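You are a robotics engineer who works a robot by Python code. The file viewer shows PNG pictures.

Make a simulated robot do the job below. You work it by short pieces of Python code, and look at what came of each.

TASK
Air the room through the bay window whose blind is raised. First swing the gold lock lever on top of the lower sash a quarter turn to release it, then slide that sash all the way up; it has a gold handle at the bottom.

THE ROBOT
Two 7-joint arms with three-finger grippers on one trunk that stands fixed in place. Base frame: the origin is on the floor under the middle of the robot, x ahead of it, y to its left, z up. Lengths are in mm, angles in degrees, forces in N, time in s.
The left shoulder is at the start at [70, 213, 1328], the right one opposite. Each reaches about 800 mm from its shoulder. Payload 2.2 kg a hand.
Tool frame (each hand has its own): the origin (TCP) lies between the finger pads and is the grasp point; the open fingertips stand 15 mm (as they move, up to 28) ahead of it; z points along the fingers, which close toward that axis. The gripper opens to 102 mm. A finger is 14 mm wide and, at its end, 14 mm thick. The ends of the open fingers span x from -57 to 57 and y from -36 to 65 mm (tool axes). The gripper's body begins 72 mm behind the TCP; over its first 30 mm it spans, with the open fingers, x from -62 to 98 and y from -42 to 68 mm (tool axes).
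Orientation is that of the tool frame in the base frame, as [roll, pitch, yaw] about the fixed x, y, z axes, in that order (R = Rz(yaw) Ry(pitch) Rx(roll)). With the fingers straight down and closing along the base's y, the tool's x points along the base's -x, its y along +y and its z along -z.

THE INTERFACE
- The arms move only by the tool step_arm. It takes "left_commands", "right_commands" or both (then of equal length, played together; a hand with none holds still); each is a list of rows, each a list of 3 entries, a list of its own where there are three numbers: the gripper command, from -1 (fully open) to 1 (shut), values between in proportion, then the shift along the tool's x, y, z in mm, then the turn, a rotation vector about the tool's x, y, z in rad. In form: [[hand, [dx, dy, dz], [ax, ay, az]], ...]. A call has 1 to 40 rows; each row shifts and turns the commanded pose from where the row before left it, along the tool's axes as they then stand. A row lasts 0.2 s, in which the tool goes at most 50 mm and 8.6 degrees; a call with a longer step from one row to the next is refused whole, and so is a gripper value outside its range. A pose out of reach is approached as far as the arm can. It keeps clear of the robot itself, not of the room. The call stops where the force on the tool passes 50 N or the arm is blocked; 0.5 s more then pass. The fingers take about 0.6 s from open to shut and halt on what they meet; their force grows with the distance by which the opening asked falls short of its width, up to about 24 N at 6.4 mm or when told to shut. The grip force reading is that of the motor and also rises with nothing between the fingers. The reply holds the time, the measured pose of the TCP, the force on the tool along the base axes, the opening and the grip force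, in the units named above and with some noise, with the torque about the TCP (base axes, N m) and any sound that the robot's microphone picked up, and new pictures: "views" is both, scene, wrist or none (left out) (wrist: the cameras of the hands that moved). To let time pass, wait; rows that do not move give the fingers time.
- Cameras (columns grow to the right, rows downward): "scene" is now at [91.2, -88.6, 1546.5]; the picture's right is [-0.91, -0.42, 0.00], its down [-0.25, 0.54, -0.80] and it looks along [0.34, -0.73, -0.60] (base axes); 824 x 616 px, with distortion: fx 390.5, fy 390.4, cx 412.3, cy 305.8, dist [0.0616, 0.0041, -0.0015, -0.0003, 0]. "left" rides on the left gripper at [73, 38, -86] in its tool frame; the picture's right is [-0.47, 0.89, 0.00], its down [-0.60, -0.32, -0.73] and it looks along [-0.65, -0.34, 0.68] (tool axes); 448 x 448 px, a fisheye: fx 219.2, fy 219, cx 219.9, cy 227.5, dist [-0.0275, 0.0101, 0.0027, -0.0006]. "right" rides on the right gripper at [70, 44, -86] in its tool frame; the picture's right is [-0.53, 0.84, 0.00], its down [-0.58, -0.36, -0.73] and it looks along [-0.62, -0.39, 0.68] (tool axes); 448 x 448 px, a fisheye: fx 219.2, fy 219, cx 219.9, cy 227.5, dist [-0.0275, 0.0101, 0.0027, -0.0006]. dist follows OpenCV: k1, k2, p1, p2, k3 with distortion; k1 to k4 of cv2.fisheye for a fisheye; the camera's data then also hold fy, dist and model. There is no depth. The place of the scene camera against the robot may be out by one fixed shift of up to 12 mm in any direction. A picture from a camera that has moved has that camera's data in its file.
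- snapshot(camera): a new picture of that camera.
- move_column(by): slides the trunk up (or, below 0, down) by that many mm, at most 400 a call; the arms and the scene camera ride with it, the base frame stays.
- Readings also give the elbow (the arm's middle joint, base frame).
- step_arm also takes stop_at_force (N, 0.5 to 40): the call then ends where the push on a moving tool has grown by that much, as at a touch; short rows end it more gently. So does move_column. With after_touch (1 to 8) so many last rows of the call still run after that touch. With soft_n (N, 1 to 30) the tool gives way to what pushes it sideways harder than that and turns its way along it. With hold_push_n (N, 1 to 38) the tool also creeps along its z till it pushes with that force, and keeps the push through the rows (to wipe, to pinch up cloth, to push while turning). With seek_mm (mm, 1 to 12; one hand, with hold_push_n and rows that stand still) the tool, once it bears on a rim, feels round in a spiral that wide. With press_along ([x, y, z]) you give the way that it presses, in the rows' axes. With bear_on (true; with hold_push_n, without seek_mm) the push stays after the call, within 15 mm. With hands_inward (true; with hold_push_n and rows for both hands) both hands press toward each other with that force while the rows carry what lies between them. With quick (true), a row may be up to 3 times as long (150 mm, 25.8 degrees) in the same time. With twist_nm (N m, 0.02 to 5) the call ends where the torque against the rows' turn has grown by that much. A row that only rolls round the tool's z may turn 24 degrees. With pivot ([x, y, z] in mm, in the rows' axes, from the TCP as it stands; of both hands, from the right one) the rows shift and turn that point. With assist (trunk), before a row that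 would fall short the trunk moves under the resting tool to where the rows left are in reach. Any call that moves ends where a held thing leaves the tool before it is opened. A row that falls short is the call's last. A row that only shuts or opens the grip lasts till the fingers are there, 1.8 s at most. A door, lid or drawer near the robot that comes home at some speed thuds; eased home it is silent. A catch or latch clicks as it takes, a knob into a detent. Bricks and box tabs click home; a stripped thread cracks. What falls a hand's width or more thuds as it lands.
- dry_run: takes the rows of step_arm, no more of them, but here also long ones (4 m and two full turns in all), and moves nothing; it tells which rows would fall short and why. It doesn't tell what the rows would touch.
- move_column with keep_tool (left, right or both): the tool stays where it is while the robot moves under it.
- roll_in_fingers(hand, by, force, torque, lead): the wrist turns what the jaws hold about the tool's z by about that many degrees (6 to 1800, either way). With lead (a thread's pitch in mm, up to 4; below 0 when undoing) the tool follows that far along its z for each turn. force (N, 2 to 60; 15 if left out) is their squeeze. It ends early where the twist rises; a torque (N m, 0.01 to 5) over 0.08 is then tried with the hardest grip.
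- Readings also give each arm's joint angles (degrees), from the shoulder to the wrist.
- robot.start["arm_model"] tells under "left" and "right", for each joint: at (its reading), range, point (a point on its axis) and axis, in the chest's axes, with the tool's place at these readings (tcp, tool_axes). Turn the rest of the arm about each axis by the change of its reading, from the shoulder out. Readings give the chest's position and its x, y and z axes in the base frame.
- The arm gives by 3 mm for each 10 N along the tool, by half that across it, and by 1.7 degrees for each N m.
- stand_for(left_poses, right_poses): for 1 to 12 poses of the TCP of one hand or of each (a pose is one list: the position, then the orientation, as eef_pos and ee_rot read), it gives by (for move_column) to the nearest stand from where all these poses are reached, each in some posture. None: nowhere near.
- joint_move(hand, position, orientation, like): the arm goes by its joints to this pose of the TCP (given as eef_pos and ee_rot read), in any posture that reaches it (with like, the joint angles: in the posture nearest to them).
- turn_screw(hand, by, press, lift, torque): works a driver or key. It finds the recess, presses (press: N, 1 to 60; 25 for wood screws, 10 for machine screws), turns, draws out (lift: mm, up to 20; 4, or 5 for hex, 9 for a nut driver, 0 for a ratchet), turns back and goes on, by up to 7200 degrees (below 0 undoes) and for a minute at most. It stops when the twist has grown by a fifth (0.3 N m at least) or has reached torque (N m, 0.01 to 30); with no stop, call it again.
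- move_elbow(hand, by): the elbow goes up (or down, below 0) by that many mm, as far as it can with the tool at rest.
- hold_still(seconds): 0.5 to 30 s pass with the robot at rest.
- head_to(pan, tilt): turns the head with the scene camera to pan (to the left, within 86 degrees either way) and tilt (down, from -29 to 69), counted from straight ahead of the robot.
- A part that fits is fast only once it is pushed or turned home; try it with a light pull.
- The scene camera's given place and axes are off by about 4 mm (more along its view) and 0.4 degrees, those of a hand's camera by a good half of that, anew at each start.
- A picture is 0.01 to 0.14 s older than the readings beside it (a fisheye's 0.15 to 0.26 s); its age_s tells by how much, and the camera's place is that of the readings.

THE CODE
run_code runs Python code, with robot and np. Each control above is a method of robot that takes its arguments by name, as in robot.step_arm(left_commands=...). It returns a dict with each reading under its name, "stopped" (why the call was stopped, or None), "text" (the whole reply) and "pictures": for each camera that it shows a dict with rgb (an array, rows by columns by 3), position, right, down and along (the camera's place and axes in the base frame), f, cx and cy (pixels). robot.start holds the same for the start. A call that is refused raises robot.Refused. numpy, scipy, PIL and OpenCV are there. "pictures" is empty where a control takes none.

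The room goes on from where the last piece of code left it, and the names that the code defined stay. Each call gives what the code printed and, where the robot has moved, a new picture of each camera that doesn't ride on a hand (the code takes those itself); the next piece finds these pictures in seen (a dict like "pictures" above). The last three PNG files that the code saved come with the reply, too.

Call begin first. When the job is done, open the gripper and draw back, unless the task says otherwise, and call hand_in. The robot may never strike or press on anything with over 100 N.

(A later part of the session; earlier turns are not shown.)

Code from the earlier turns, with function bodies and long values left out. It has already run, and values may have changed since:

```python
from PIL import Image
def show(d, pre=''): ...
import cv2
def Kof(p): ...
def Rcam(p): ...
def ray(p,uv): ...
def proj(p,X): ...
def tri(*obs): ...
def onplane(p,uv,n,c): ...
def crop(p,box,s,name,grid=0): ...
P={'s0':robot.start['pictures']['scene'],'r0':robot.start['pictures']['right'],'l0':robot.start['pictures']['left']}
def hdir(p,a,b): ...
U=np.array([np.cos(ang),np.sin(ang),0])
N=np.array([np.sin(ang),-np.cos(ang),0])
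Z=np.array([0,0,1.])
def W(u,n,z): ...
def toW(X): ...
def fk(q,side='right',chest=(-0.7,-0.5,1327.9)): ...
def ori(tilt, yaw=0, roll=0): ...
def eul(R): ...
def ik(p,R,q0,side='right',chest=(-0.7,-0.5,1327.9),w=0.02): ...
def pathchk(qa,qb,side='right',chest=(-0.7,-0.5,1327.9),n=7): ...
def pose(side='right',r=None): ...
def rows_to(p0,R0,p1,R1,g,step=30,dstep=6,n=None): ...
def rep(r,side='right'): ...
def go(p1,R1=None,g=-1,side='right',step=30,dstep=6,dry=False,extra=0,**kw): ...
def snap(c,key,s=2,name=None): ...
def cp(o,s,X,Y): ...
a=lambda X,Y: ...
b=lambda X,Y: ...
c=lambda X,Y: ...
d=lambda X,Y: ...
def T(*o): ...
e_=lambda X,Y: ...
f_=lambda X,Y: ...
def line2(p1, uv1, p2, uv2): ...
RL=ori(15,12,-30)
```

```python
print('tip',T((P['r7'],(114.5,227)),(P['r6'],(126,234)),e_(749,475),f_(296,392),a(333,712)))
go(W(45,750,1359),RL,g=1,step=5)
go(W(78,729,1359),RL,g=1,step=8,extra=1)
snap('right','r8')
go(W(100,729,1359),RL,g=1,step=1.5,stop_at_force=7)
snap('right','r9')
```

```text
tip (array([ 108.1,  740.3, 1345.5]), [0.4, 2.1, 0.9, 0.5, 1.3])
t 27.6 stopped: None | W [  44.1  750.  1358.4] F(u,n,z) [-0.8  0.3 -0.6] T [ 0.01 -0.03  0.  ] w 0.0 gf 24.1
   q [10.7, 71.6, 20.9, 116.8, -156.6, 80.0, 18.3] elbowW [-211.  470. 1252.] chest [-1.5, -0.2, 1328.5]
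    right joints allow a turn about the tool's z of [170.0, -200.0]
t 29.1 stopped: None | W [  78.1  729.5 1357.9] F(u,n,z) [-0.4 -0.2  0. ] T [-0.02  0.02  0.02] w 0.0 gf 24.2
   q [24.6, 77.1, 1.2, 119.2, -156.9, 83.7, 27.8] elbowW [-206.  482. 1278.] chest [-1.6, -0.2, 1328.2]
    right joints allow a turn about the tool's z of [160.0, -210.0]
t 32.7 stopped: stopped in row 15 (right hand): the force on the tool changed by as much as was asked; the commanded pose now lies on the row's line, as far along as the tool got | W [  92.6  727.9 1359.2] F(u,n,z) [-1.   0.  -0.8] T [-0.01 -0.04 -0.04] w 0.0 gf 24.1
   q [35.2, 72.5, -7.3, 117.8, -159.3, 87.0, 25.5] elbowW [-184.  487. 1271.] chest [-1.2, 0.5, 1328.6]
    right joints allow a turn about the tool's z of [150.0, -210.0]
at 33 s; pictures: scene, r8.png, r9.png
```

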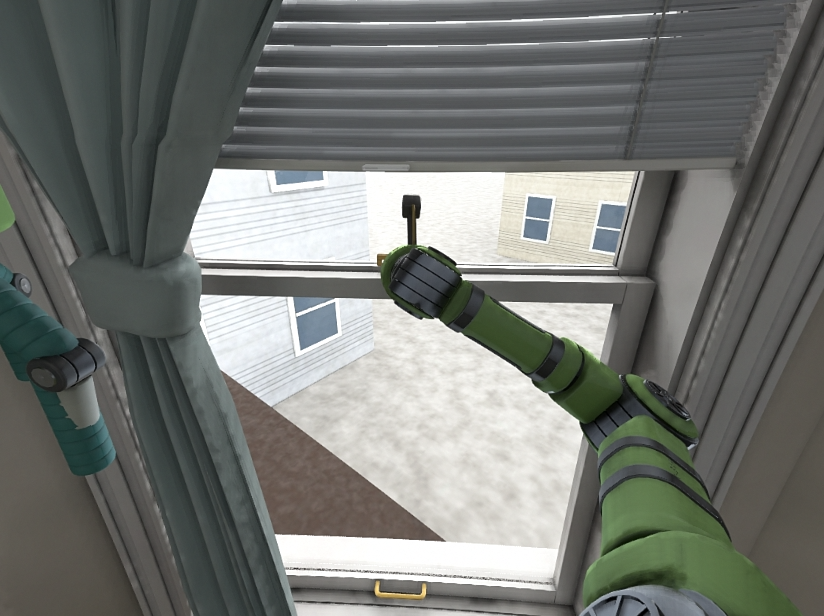

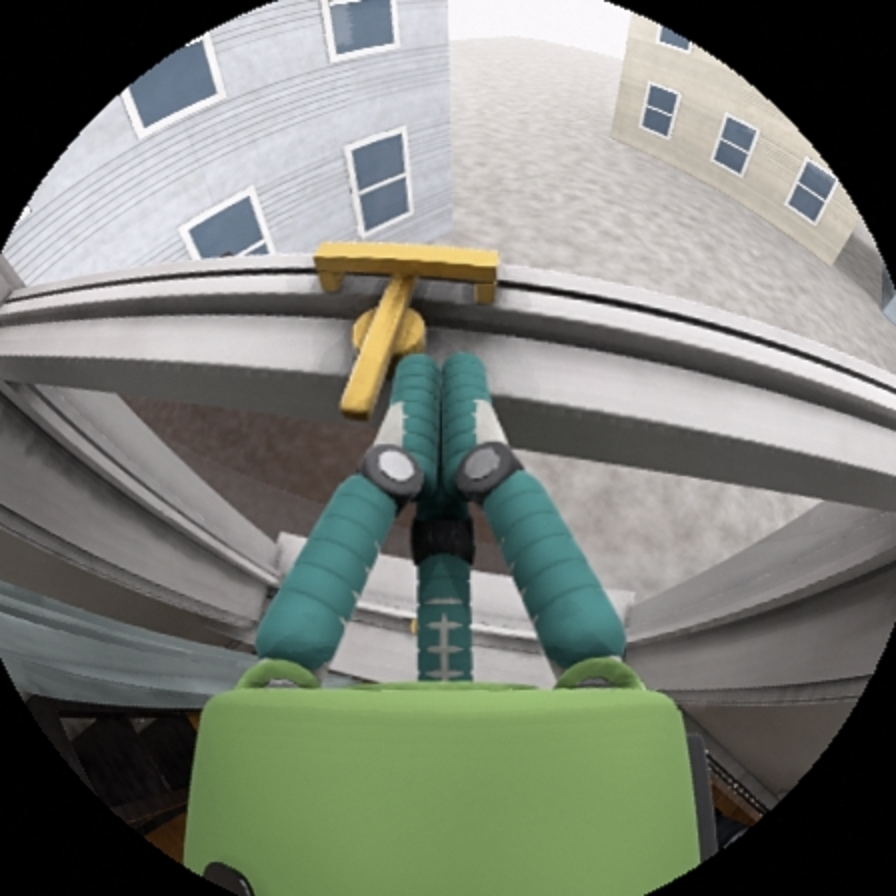

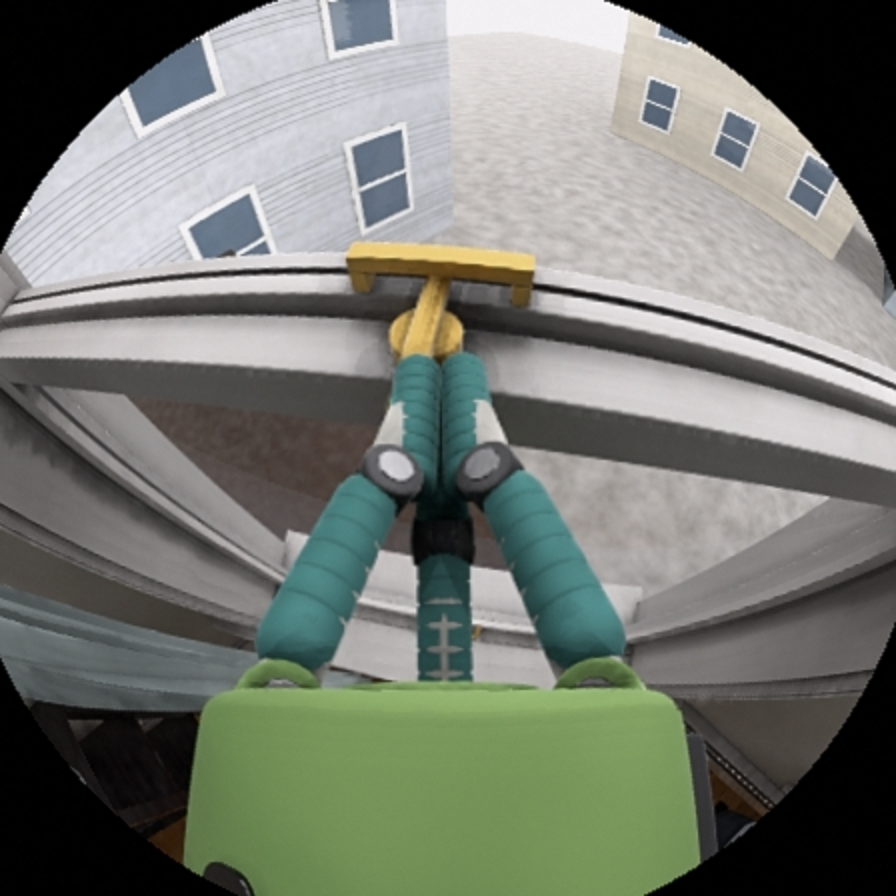

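```python
go(W(82,728,1359),RL,g=1,step=5)
go(W(82,700,1359),RL,g=1,step=10)
RL2=ori(15,5,-30)
go(W(135,700,1359),RL2,g=1,step=12)
go(W(135,730,1358),RL2,g=1,step=5,stop_at_force=4)
snap('right','r10')
go(W(108,730,1358),RL2,g=1,step=1.5,stop_at_force=7)
snap('right','r11')
```

```text
t 33.9 stopped: None | W [  83.4  728.8 1359.5] F(u,n,z) [-0.1  0.3  0. ] T [ 0.01 -0.   -0.04] w 0.0 gf 23.2
   q [27.2, 76.4, -1.2, 119.0, -156.9, 83.5, 27.6] elbowW [-199.  480. 1279.] chest [-0.1, 0.2, 1328.6]
    right joints allow a turn about the tool's z of [160.0, -210.0]
t 34.9 stopped: None | W [  82.   699.2 1358.2] F(u,n,z) [-0.3 -1.3 -0.5] T [0.   0.01 0.  ] w 0.0 gf 24.3
   q [22.9, 77.5, 2.4, 125.6, -156.9, 88.5, 31.0] elbowW [-207.  481. 1278.] chest [-0.3, 0.3, 1328.6]
    right joints allow a turn about the tool's z of [150.0, -210.0]
t 36.5 stopped: None | W [ 136.2  701.  1358.2] F(u,n,z) [-0.1  0.5  0.9] T [-0.   -0.03 -0.01] w 0.0 gf 23.9
   q [67.3, 69.5, -45.8, 117.7, -164.2, 99.5, 37.6] elbowW [-136.  506. 1300.] chest [-0.3, 0.1, 1329.0]
    right joints allow a turn about the tool's z of [130.0, -220.0]
t 38.1 stopped: None | W [ 135.4  729.7 1359.9] F(u,n,z) [ 0.5 -0.1  0.1] T [ 0.02 -0.02  0.02] w 0.0 gf 23.4
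   q [67.6, 69.1, -45.5, 111.4, -164.1, 94.6, 35.6] elbowW [-139.  506. 1299.] chest [0.1, 0.2, 1329.0]
    right joints allow a turn about the tool's z of [130.0, -220.0]
t 42.3 stopped: None | W [ 107.6  728.2 1358.7] F(u,n,z) [0.9 0.2 2.3] T [-0.08  0.    0.05] w 0.0 gf 23.8
   q [64.5, 76.0, -44.0, 115.3, -161.0, 91.4, 37.9] elbowW [-174.  499. 1307.] chest [-0.3, 0.7, 1329.0]
    right joints allow a turn about the tool's z of [140.0, -210.0]
at 42 s; pictures: scene, r10.png, r11.png
```

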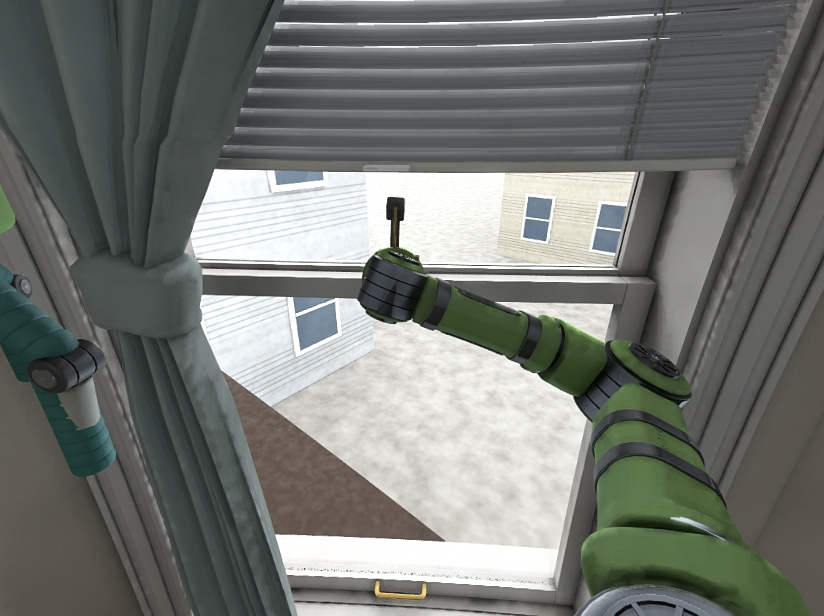

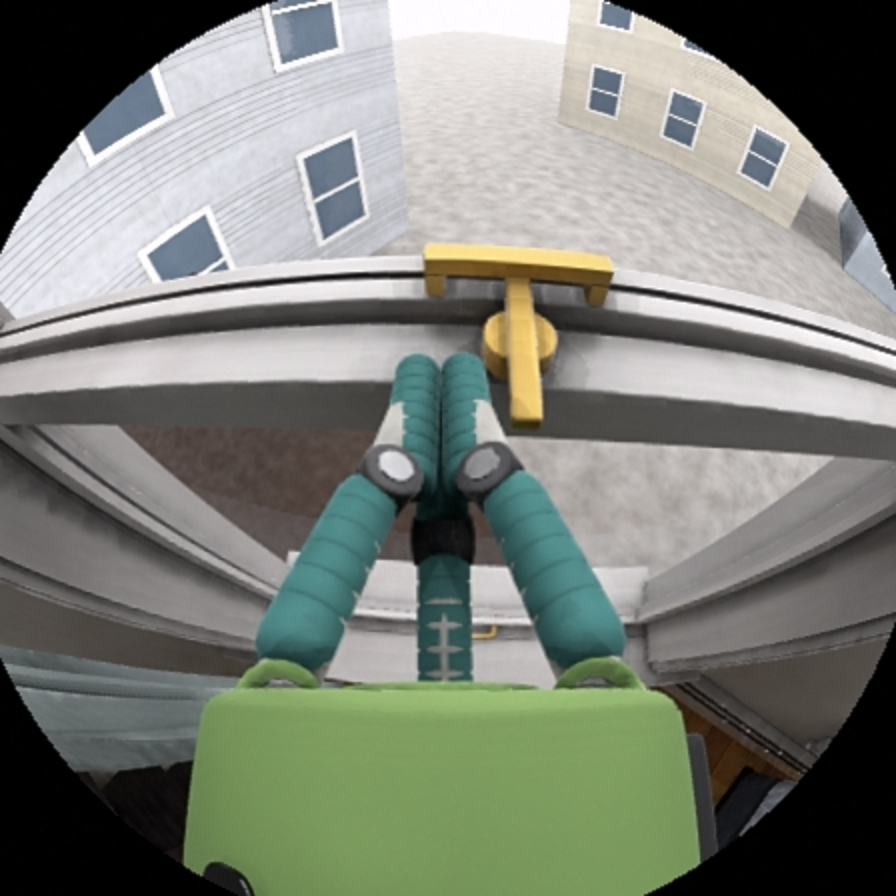

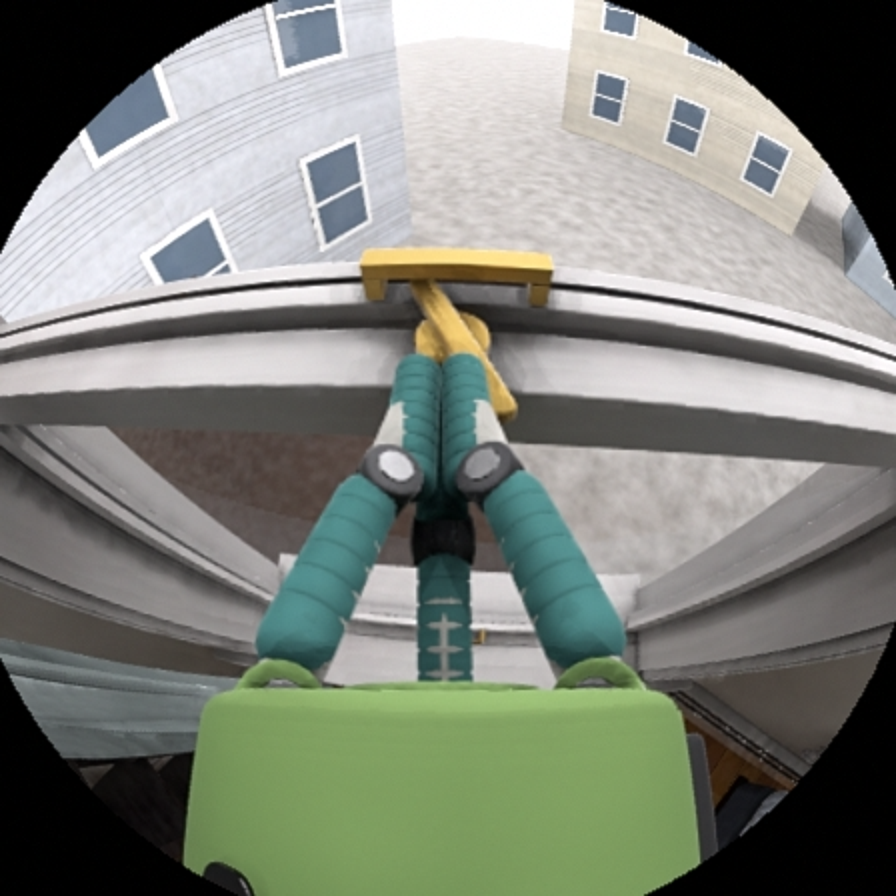

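```python
def path(pts,R1=None,g=1,side='right',step=2,**kw):
    p0,R0=pose(side); rows=[]
    if R1 is None: R1=R0
    for p in pts:
        rows+=rows_to(p0,R0,p,R1,g,step); p0,R0=p,R1
    return rep(robot.step_arm(**{f'{side}_commands':rows},**kw),side)
path([W(95,730,1359.5),W(87,734,1359.5),W(83,738,1359.5)],RL2,stop_at_force=8)
snap('right','r12')
```

```text
t 45.8 stopped: None | W [  82.2  737.9 1357.8] F(u,n,z) [ 0.6 -1.4  1.4] T [-0.04  0.02  0.02] w 0.0 gf 23.3
   q [62.4, 81.6, -43.3, 115.7, -158.2, 86.9, 39.1] elbowW [-193.  488. 1318.] chest [-0.3, 0.6, 1329.0]
    right joints allow a turn about the tool's z of [140.0, -210.0]
at 46 s; pictures: scene, r12.png
```

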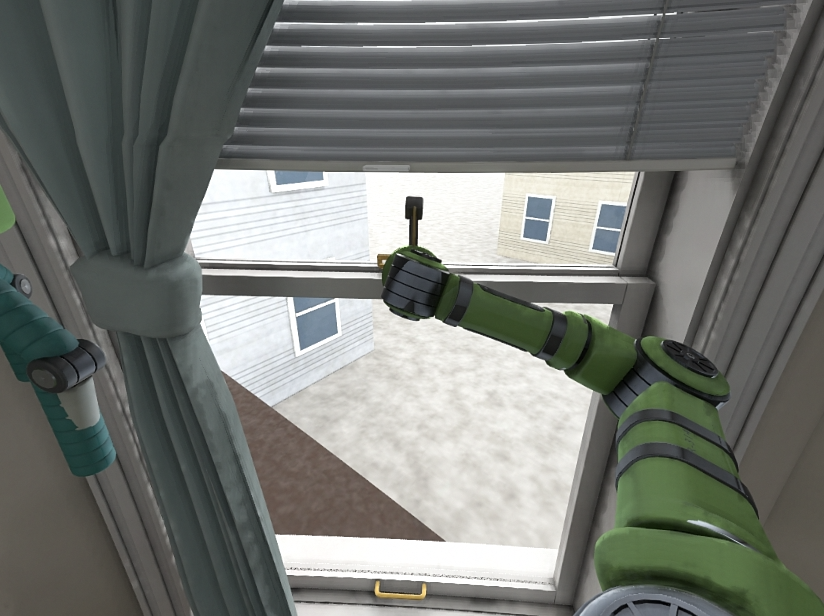

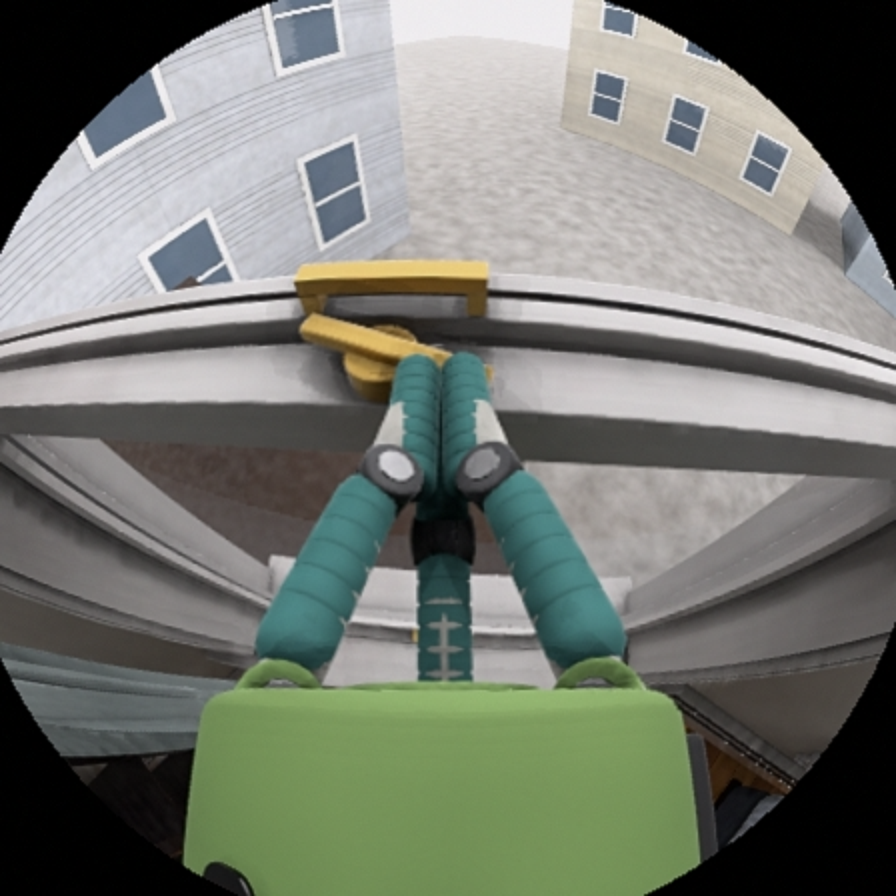

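```python
path([W(78,743,1359),W(77,750,1359)],RL2,step=1,stop_at_force=5)
snap('right','r13')
p,R=pose()
go(p-N*35,RL2,g=1,step=7,extra=1)
snap('right','r14'); crop(P['r14'],(140,100,280,200),7,'a.png')
```

```text
t 50.0 stopped: None | W [  77.   750.6 1359.4] F(u,n,z) [-0.1 -0.7  1.6] T [0.   0.01 0.01] w 0.0 gf 21.0
   q [62.5, 81.7, -42.9, 113.1, -157.6, 85.0, 38.4] elbowW [-195.  488. 1320.] chest [-0.4, 0.6, 1329.0]
    right joints allow a turn about the tool's z of [140.0, -210.0]
t 50.9 stopped: stopped in row 3 (right hand): the held thing left the tool; the commanded pose is now the measured one | W [  77.7  746.5 1358.5] F(u,n,z) [-0.4 -0.5 -0.1] T [ 0.01 -0.01 -0.02] w 0.0 gf 24.0
   q [62.4, 81.7, -42.7, 113.9, -157.4, 85.9, 38.6] elbowW [-195.  488. 1320.] chest [-0.2, 0.3, 1329.0]
    right joints allow a turn about the tool's z of [140.0, -210.0]
at 51 s; pictures: scene, r13.png, r14.png, a.png
```

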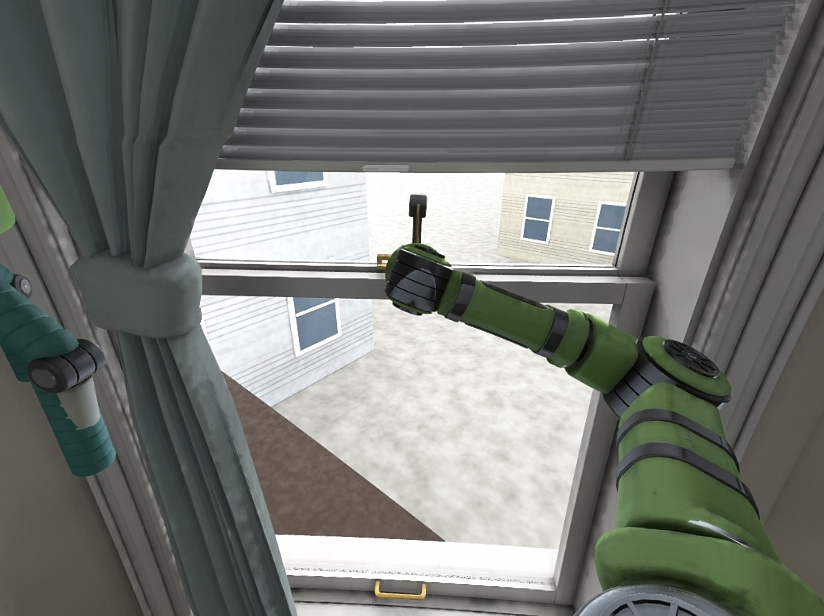

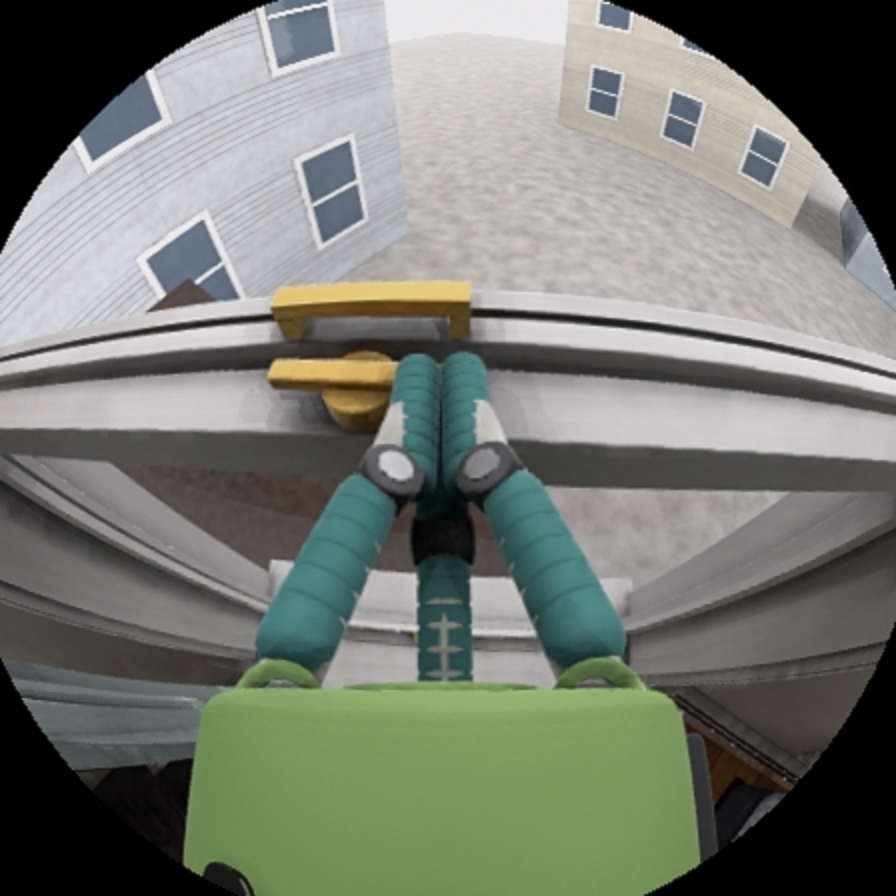

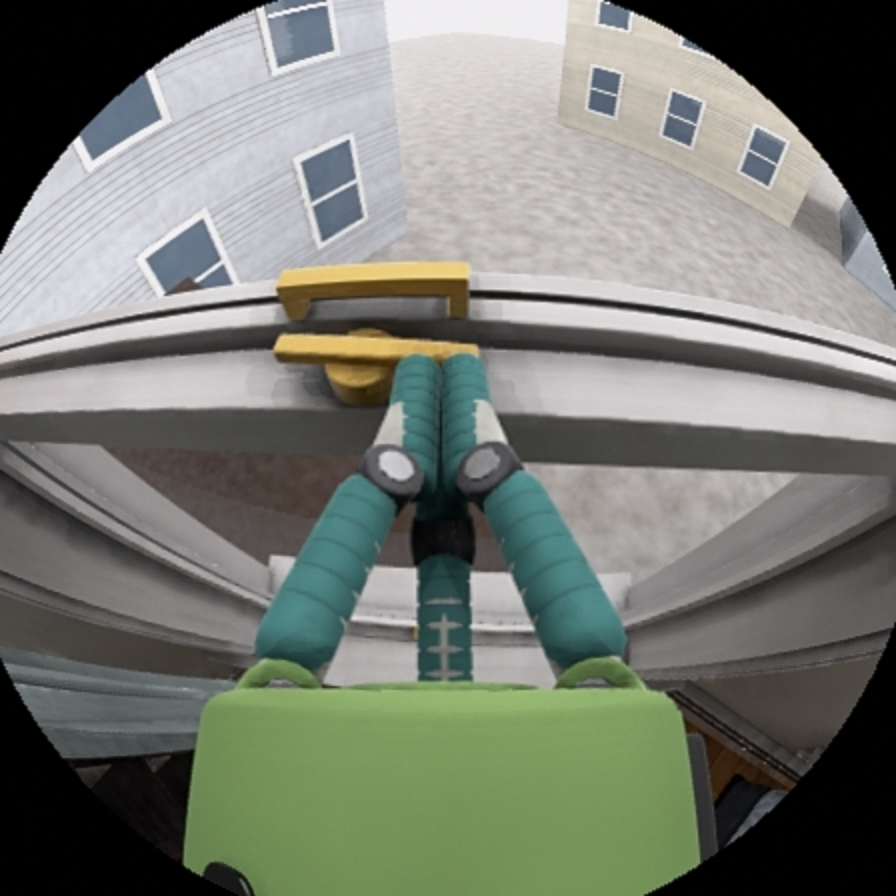

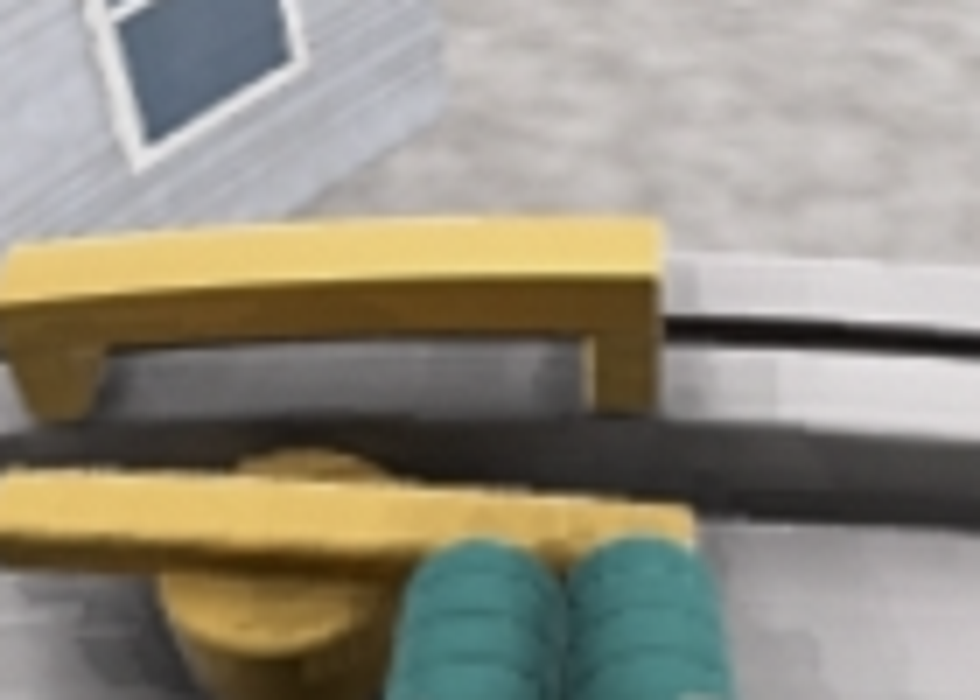

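```python
go(W(77,725,1359),RL2,g=1,step=7,extra=1)
snap('right','r15'); crop(P['r15'],(130,100,270,200),7,'a.png')
def topview(p,z,u0,u1,n0,n1,s=8,name='top.png'):
    us=np.arange(u1,u0,-1/s); ns=np.arange(n1,n0,-1/s)
    UU,NN=np.meshgrid(us,ns); X=UU[...,None]*U+NN[...,None]*N+z*Z
    uv=proj(p,X.reshape(-1,3)).reshape(*UU.shape,2).astype(np.float32)
    im=cv2.remap(p['rgb'],uv[...,0],uv[...,1],cv2.INTER_CUBIC)
    for n in range(int(np.ceil(n0/10))*10,int(n1),10): cv2.line(im,(0,int((n1-n)*s)),(25,int((n1-n)*s)),(255,0,0),1); cv2.putText(im,str(n),(28,int((n1-n)*s)+4),0,0.4,(255,0,0))
    for u in range(int(np.ceil(u0/10))*10,int(u1),10): cv2.line(im,(int((u1-u)*s),0),(int((u1-u)*s),15),(255,0,0),1); cv2.putText(im,str(u),(int((u1-u)*s)-10,28),0,0.4,(255,0,0))
    Image.fromarray(im).save(name)
topview(P['r15'],1348,50,160,735,815)
```

```text
t 52.1 stopped: None | W [  75.9  725.4 1359.1] F(u,n,z) [ 0.8 -0.6  0.4] T [ 0.03 -0.01  0.01] w 0.0 gf 23.7
   q [61.7, 83.2, -42.7, 119.1, -157.5, 89.1, 40.7] elbowW [-202.  482. 1323.] chest [-0.5, 0.4, 1329.0]
    right joints allow a turn about the tool's z of [140.0, -210.0]
at 52 s; pictures: scene, r15.png, a.png, top.png
```

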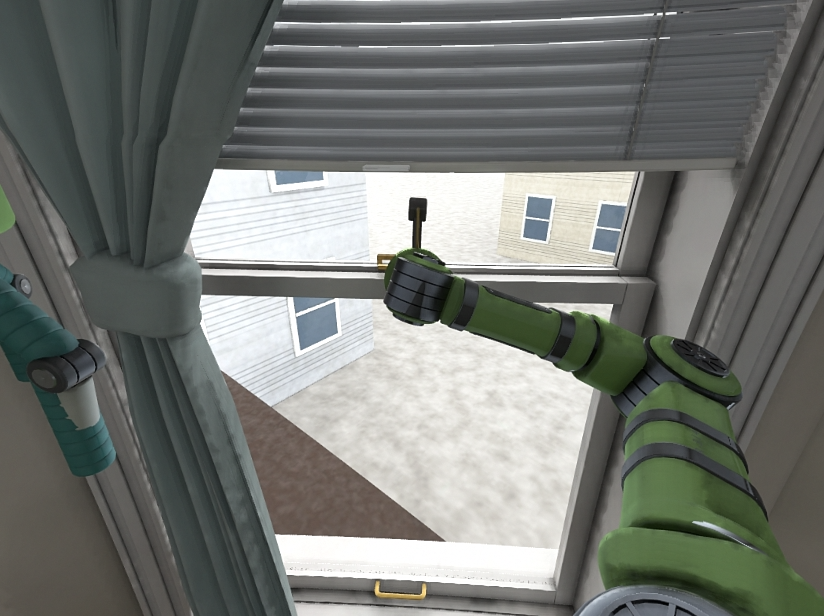

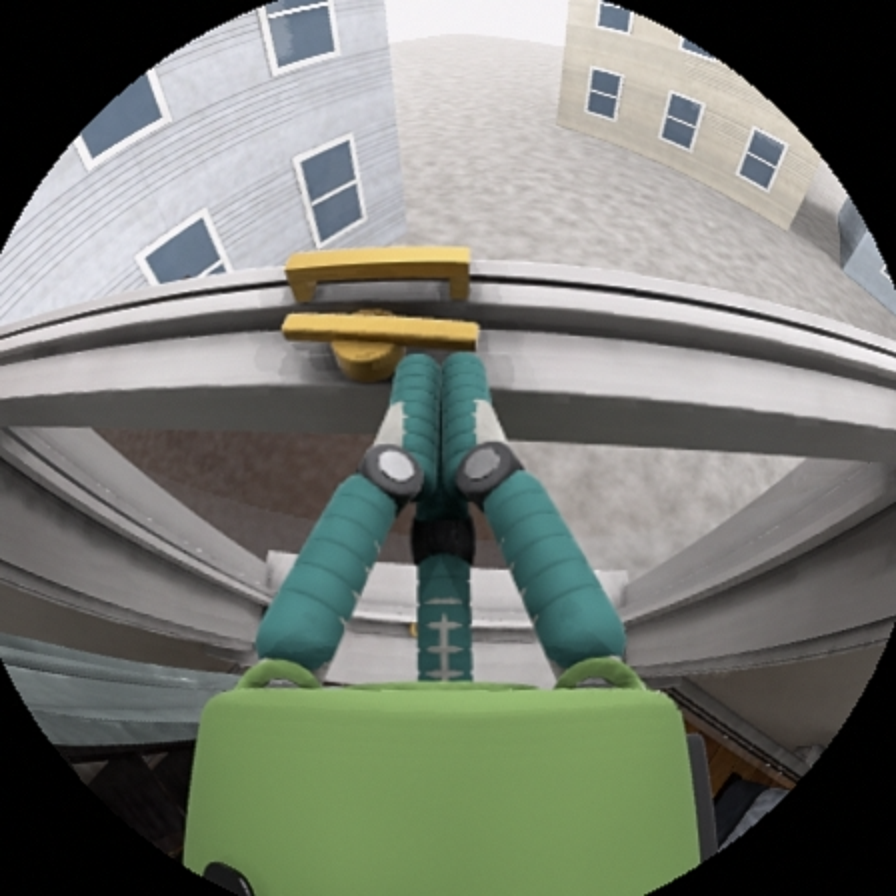

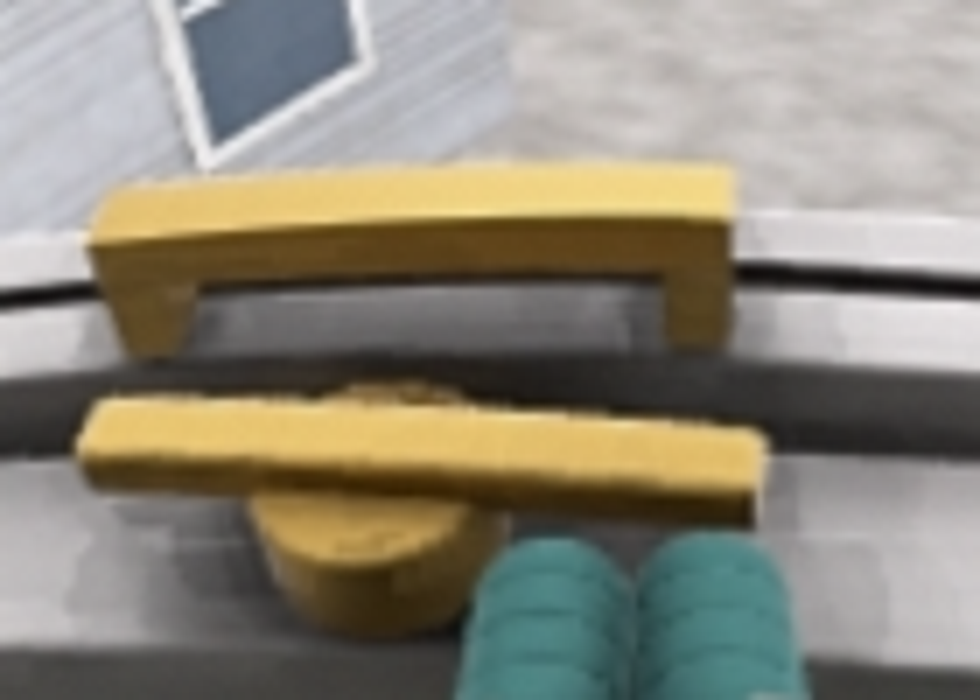

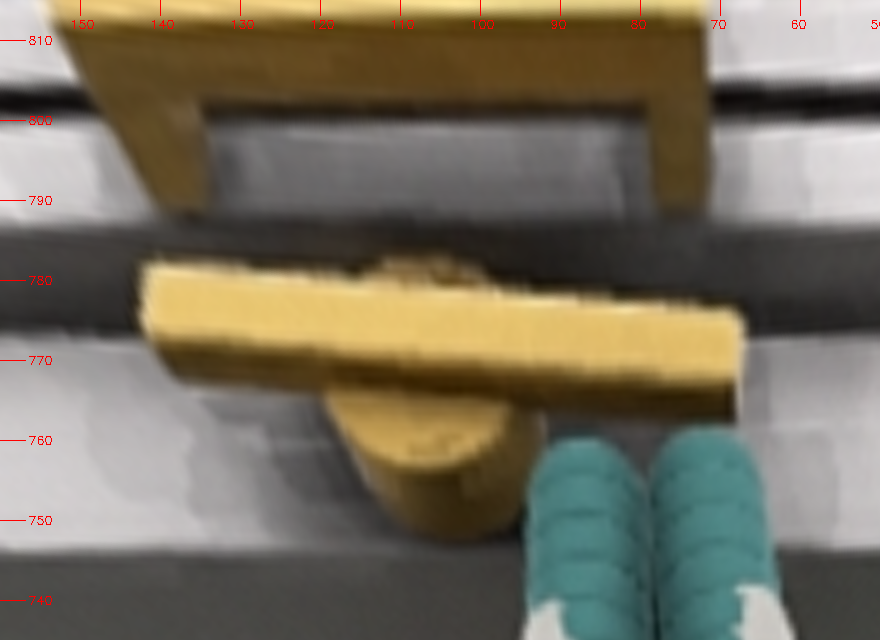

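```python
go(W(77,746,1359),RL2,g=1,step=5,extra=1)
go(W(77,754,1359),RL2,g=1,step=0.7,stop_at_force=4)
r=go(W(77,725,1359),RL2,g=1,step=7,extra=1)
if r['stopped']: go(W(77,725,1359),RL2,g=1,step=7,extra=1)
snap('right','r16'); topview(P['r16'],1348,50,160,735,815)
```

```text
t 53.9 stopped: None | W [  76.8  745.8 1357.8] F(u,n,z) [-0.  -0.5  0. ] T [ 0.02 -0.02  0.02] w 0.0 gf 23.7
   q [62.0, 81.7, -42.5, 114.2, -157.7, 86.0, 38.5] elbowW [-198.  487. 1319.] chest [-0.3, 0.3, 1329.0]
    right joints allow a turn about the tool's z of [140.0, -210.0]
t 56.7 stopped: None | W [  76.5  751.6 1360.4] F(u,n,z) [-0.7 -0.9 -0.4] T [ 0.05 -0.01  0.01] w 0.0 gf 24.4
   q [62.1, 81.8, -42.2, 112.7, -157.2, 84.4, 37.4] elbowW [-198.  487. 1319.] chest [-0.5, 0.5, 1329.0]
    right joints allow a turn about the tool's z of [140.0, -210.0]
t 58.0 stopped: None | W [  78.   725.7 1359.8] F(u,n,z) [ 1.5  0.3 -0.3] T [-0.   -0.01  0.01] w 0.0 gf 24.6
   q [61.3, 83.2, -42.2, 118.7, -157.4, 88.4, 40.3] elbowW [-203.  485. 1322.] chest [-0.3, 0.3, 1329.0]
    right joints allow a turn about the tool's z of [140.0, -210.0]
at 58 s; pictures: scene, r16.png, top.png
```

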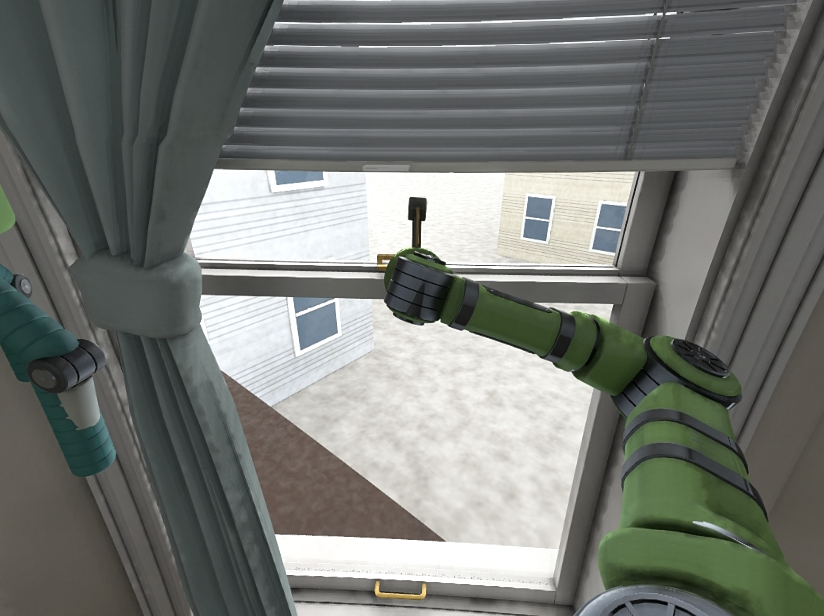

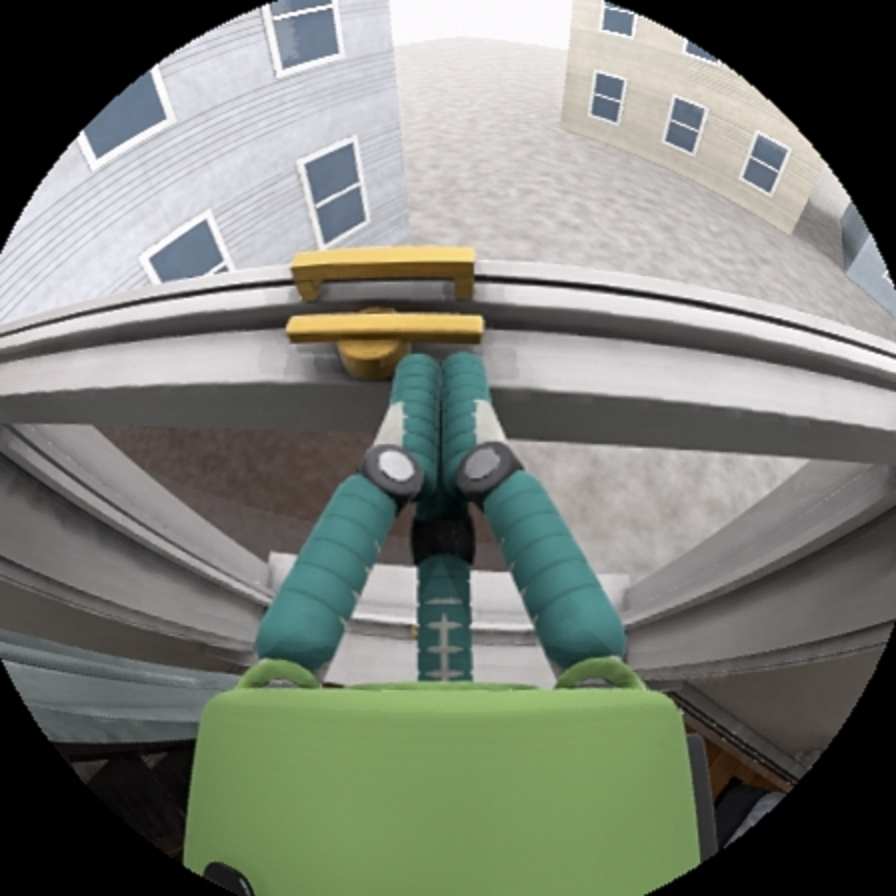

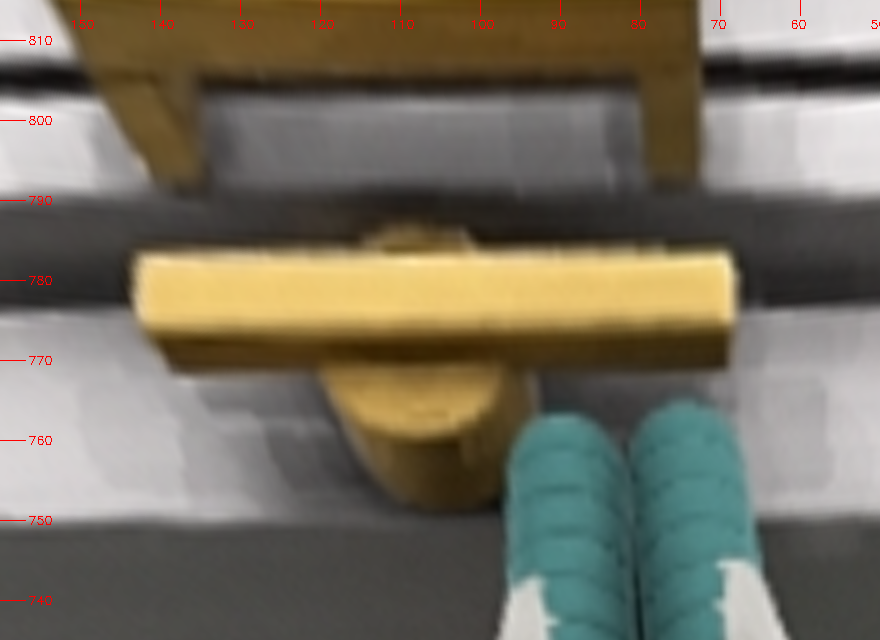

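```python
go(W(80,640,1359),ori(25,10,-30),g=1,step=20)
print('bottle top',tri((P['h2'],(200,541)),(P['l0'],(381,135)),(P['r0'],(419,135))))
print('table corner',tri((P['h2'],(283,515)),(P['l0'],(352,161)),(P['r0'],(391,156))))
print('table front corner',tri((P['l0'],(339,92)),(P['r0'],(383,96))))
for z in [300,450,600]: print('bed',z,[onplane(P['s1'],uv,Z,z).round() for uv in [(655,468),(632,505),(660,610)]])
r=rep(robot.head_to(pan=-50,tilt=45))
snap('left','l1'); snap('right','r17')
```

```text
t 59.7 stopped: None | W [  80.1  641.1 1358.7] F(u,n,z) [1.1 0.3 0. ] T [ 0.02 -0.02  0.04] w 0.0 gf 23.8
   q [65.9, 83.0, -36.6, 131.5, -139.9, 103.6, 39.8] elbowW [-202.  485. 1327.] chest [-0.3, -0.1, 1329.0]
    right joints allow a turn about the tool's z of [150.0, -210.0]
bottle top (array([718.233, 398.864, 902.109]), [0.7, 4.2, 3.9])
table corner (array([908.88 , 322.644, 749.303]), [1.2, 1.9, 0.8])
table front corner (array([573.518, 328.775, 741.902]), [1.0, 1.0])
bed 300 [array([-681., -811.,  300.]), array([-566., -686.,  300.]), array([-538., -438.,  300.])]
bed 450 [array([-592., -725.,  450.]), array([-490., -615.,  450.]), array([-466., -397.,  450.])]
bed 600 [array([-503., -638.,  600.]), array([-415., -543.,  600.]), array([-394., -355.,  600.])]
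t 60.9 stopped: None | W [  80.5  641.2 1358.6] F(u,n,z) [-0.2 -0.4  0.8] T [-0.01 -0.04 -0.01] w 0.0 gf 23.6
   q [65.9, 83.0, -36.6, 131.5, -140.0, 103.6, 39.8] elbowW [-202.  488. 1328.] chest [-0.2, 0.2, 1329.0]
at 61 s; pictures: scene, l1.png, r17.png
```

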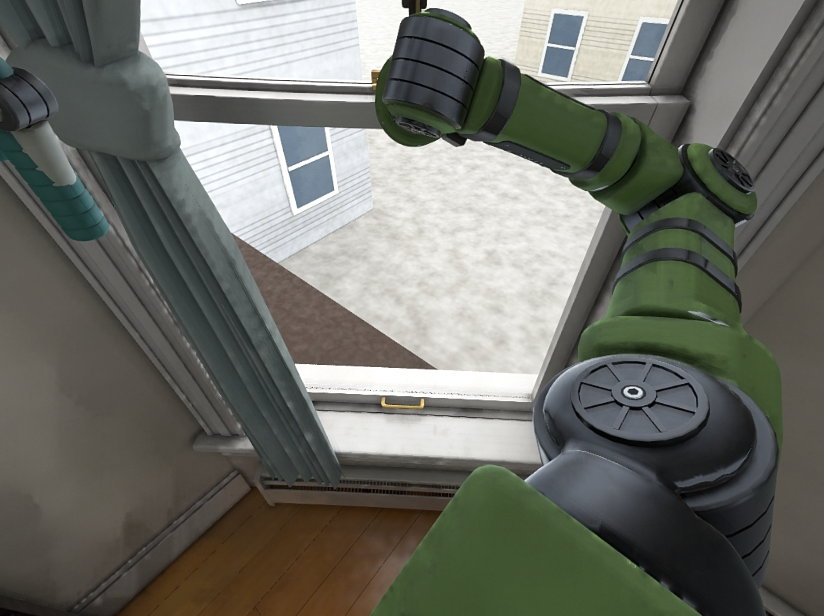

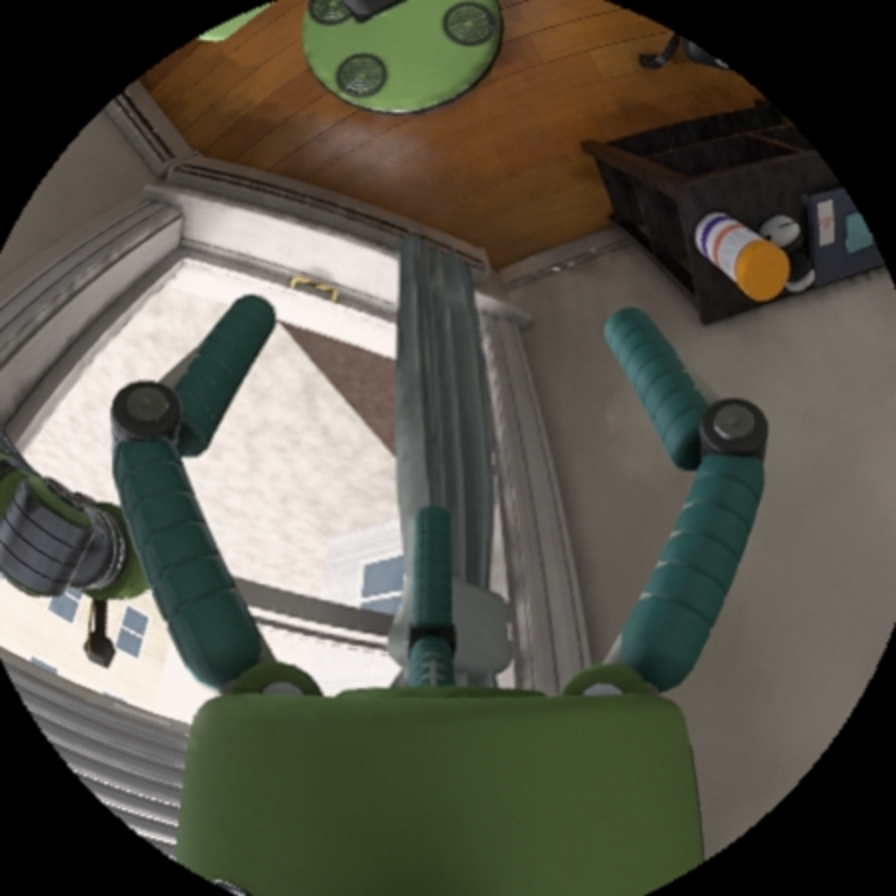

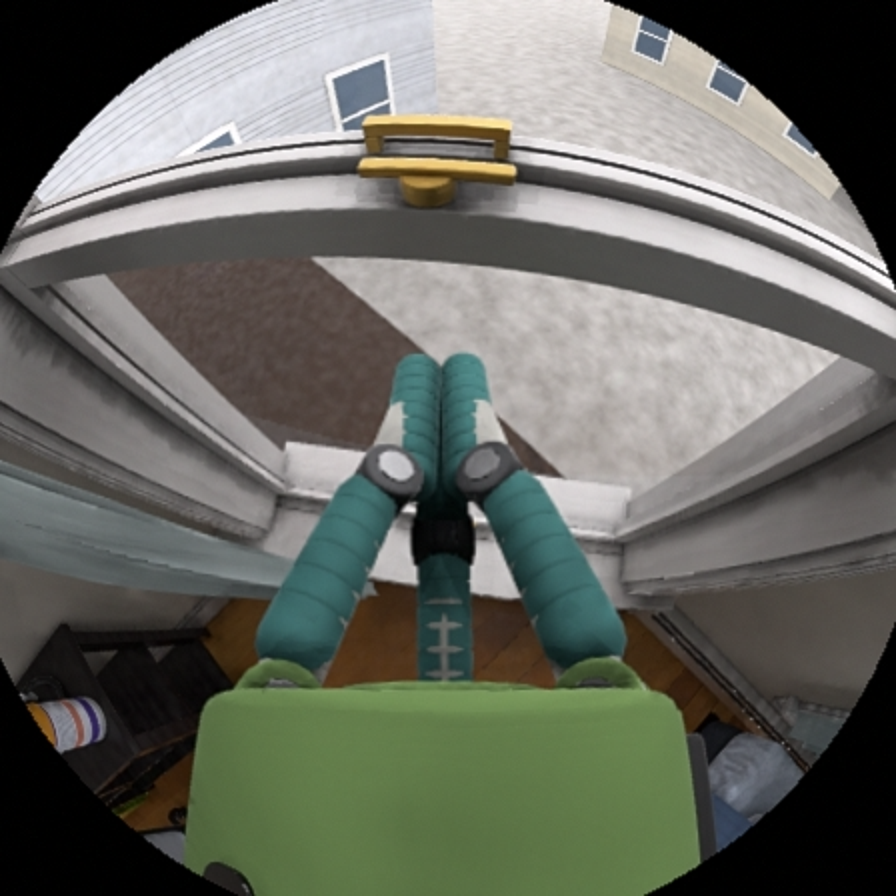

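```python
go(W(80,640,1359),ori(25,10,-30),g=-1,extra=3)
rep(robot.move_column(by=-400))
rep(robot.move_column(by=-300))
rep(robot.hold_still(seconds=0.5))
snap('right','r18'); snap('left','l2')
```

```text
t 61.8 stopped: None | W [  79.9  639.5 1358.4] F(u,n,z) [ 0.7 -0.1 -0.2] T [0.02 0.02 0.  ] w 99.4 gf 0.1
   q [66.1, 82.8, -36.5, 131.7, -139.9, 104.0, 39.7] elbowW [-205.  486. 1328.] chest [-0.2, 0.3, 1329.0]
    right joints allow a turn about the tool's z of [150.0, -210.0]
t 67.1 stopped: None | W [ 78.8 639.4 960.1] F(u,n,z) [-0.2  1.2  0.5] T [-0.04  0.02  0.  ] w 99.4 gf 0.0
   q [67.3, 83.4, -38.2, 131.9, -139.6, 103.5, 40.3] elbowW [-203.  486.  930.] chest [-0.3, -0.1, 930.8]
t 71.3 stopped: None | W [ 79.  638.9 658.9] F(u,n,z) [ 0.3 -0.3 -0.3] T [0.01 0.01 0.01] w 99.4 gf 0.0
   q [67.4, 83.2, -37.8, 131.8, -139.6, 103.7, 39.9] elbowW [-205.  487.  630.] chest [0.3, 0.6, 628.5]
t 71.8 stopped: None | W [ 79.1 638.9 658.9] F(u,n,z) [-0.   0.4 -0.5] T [-0.02  0.02 -0.03] w 99.4 gf 0.0
   q [67.3, 83.2, -37.9, 131.8, -139.6, 103.7, 40.0] elbowW [-205.  487.  630.] chest [0.2, 0.6, 628.7]
at 72 s; pictures: scene, r18.png, l2.png
```

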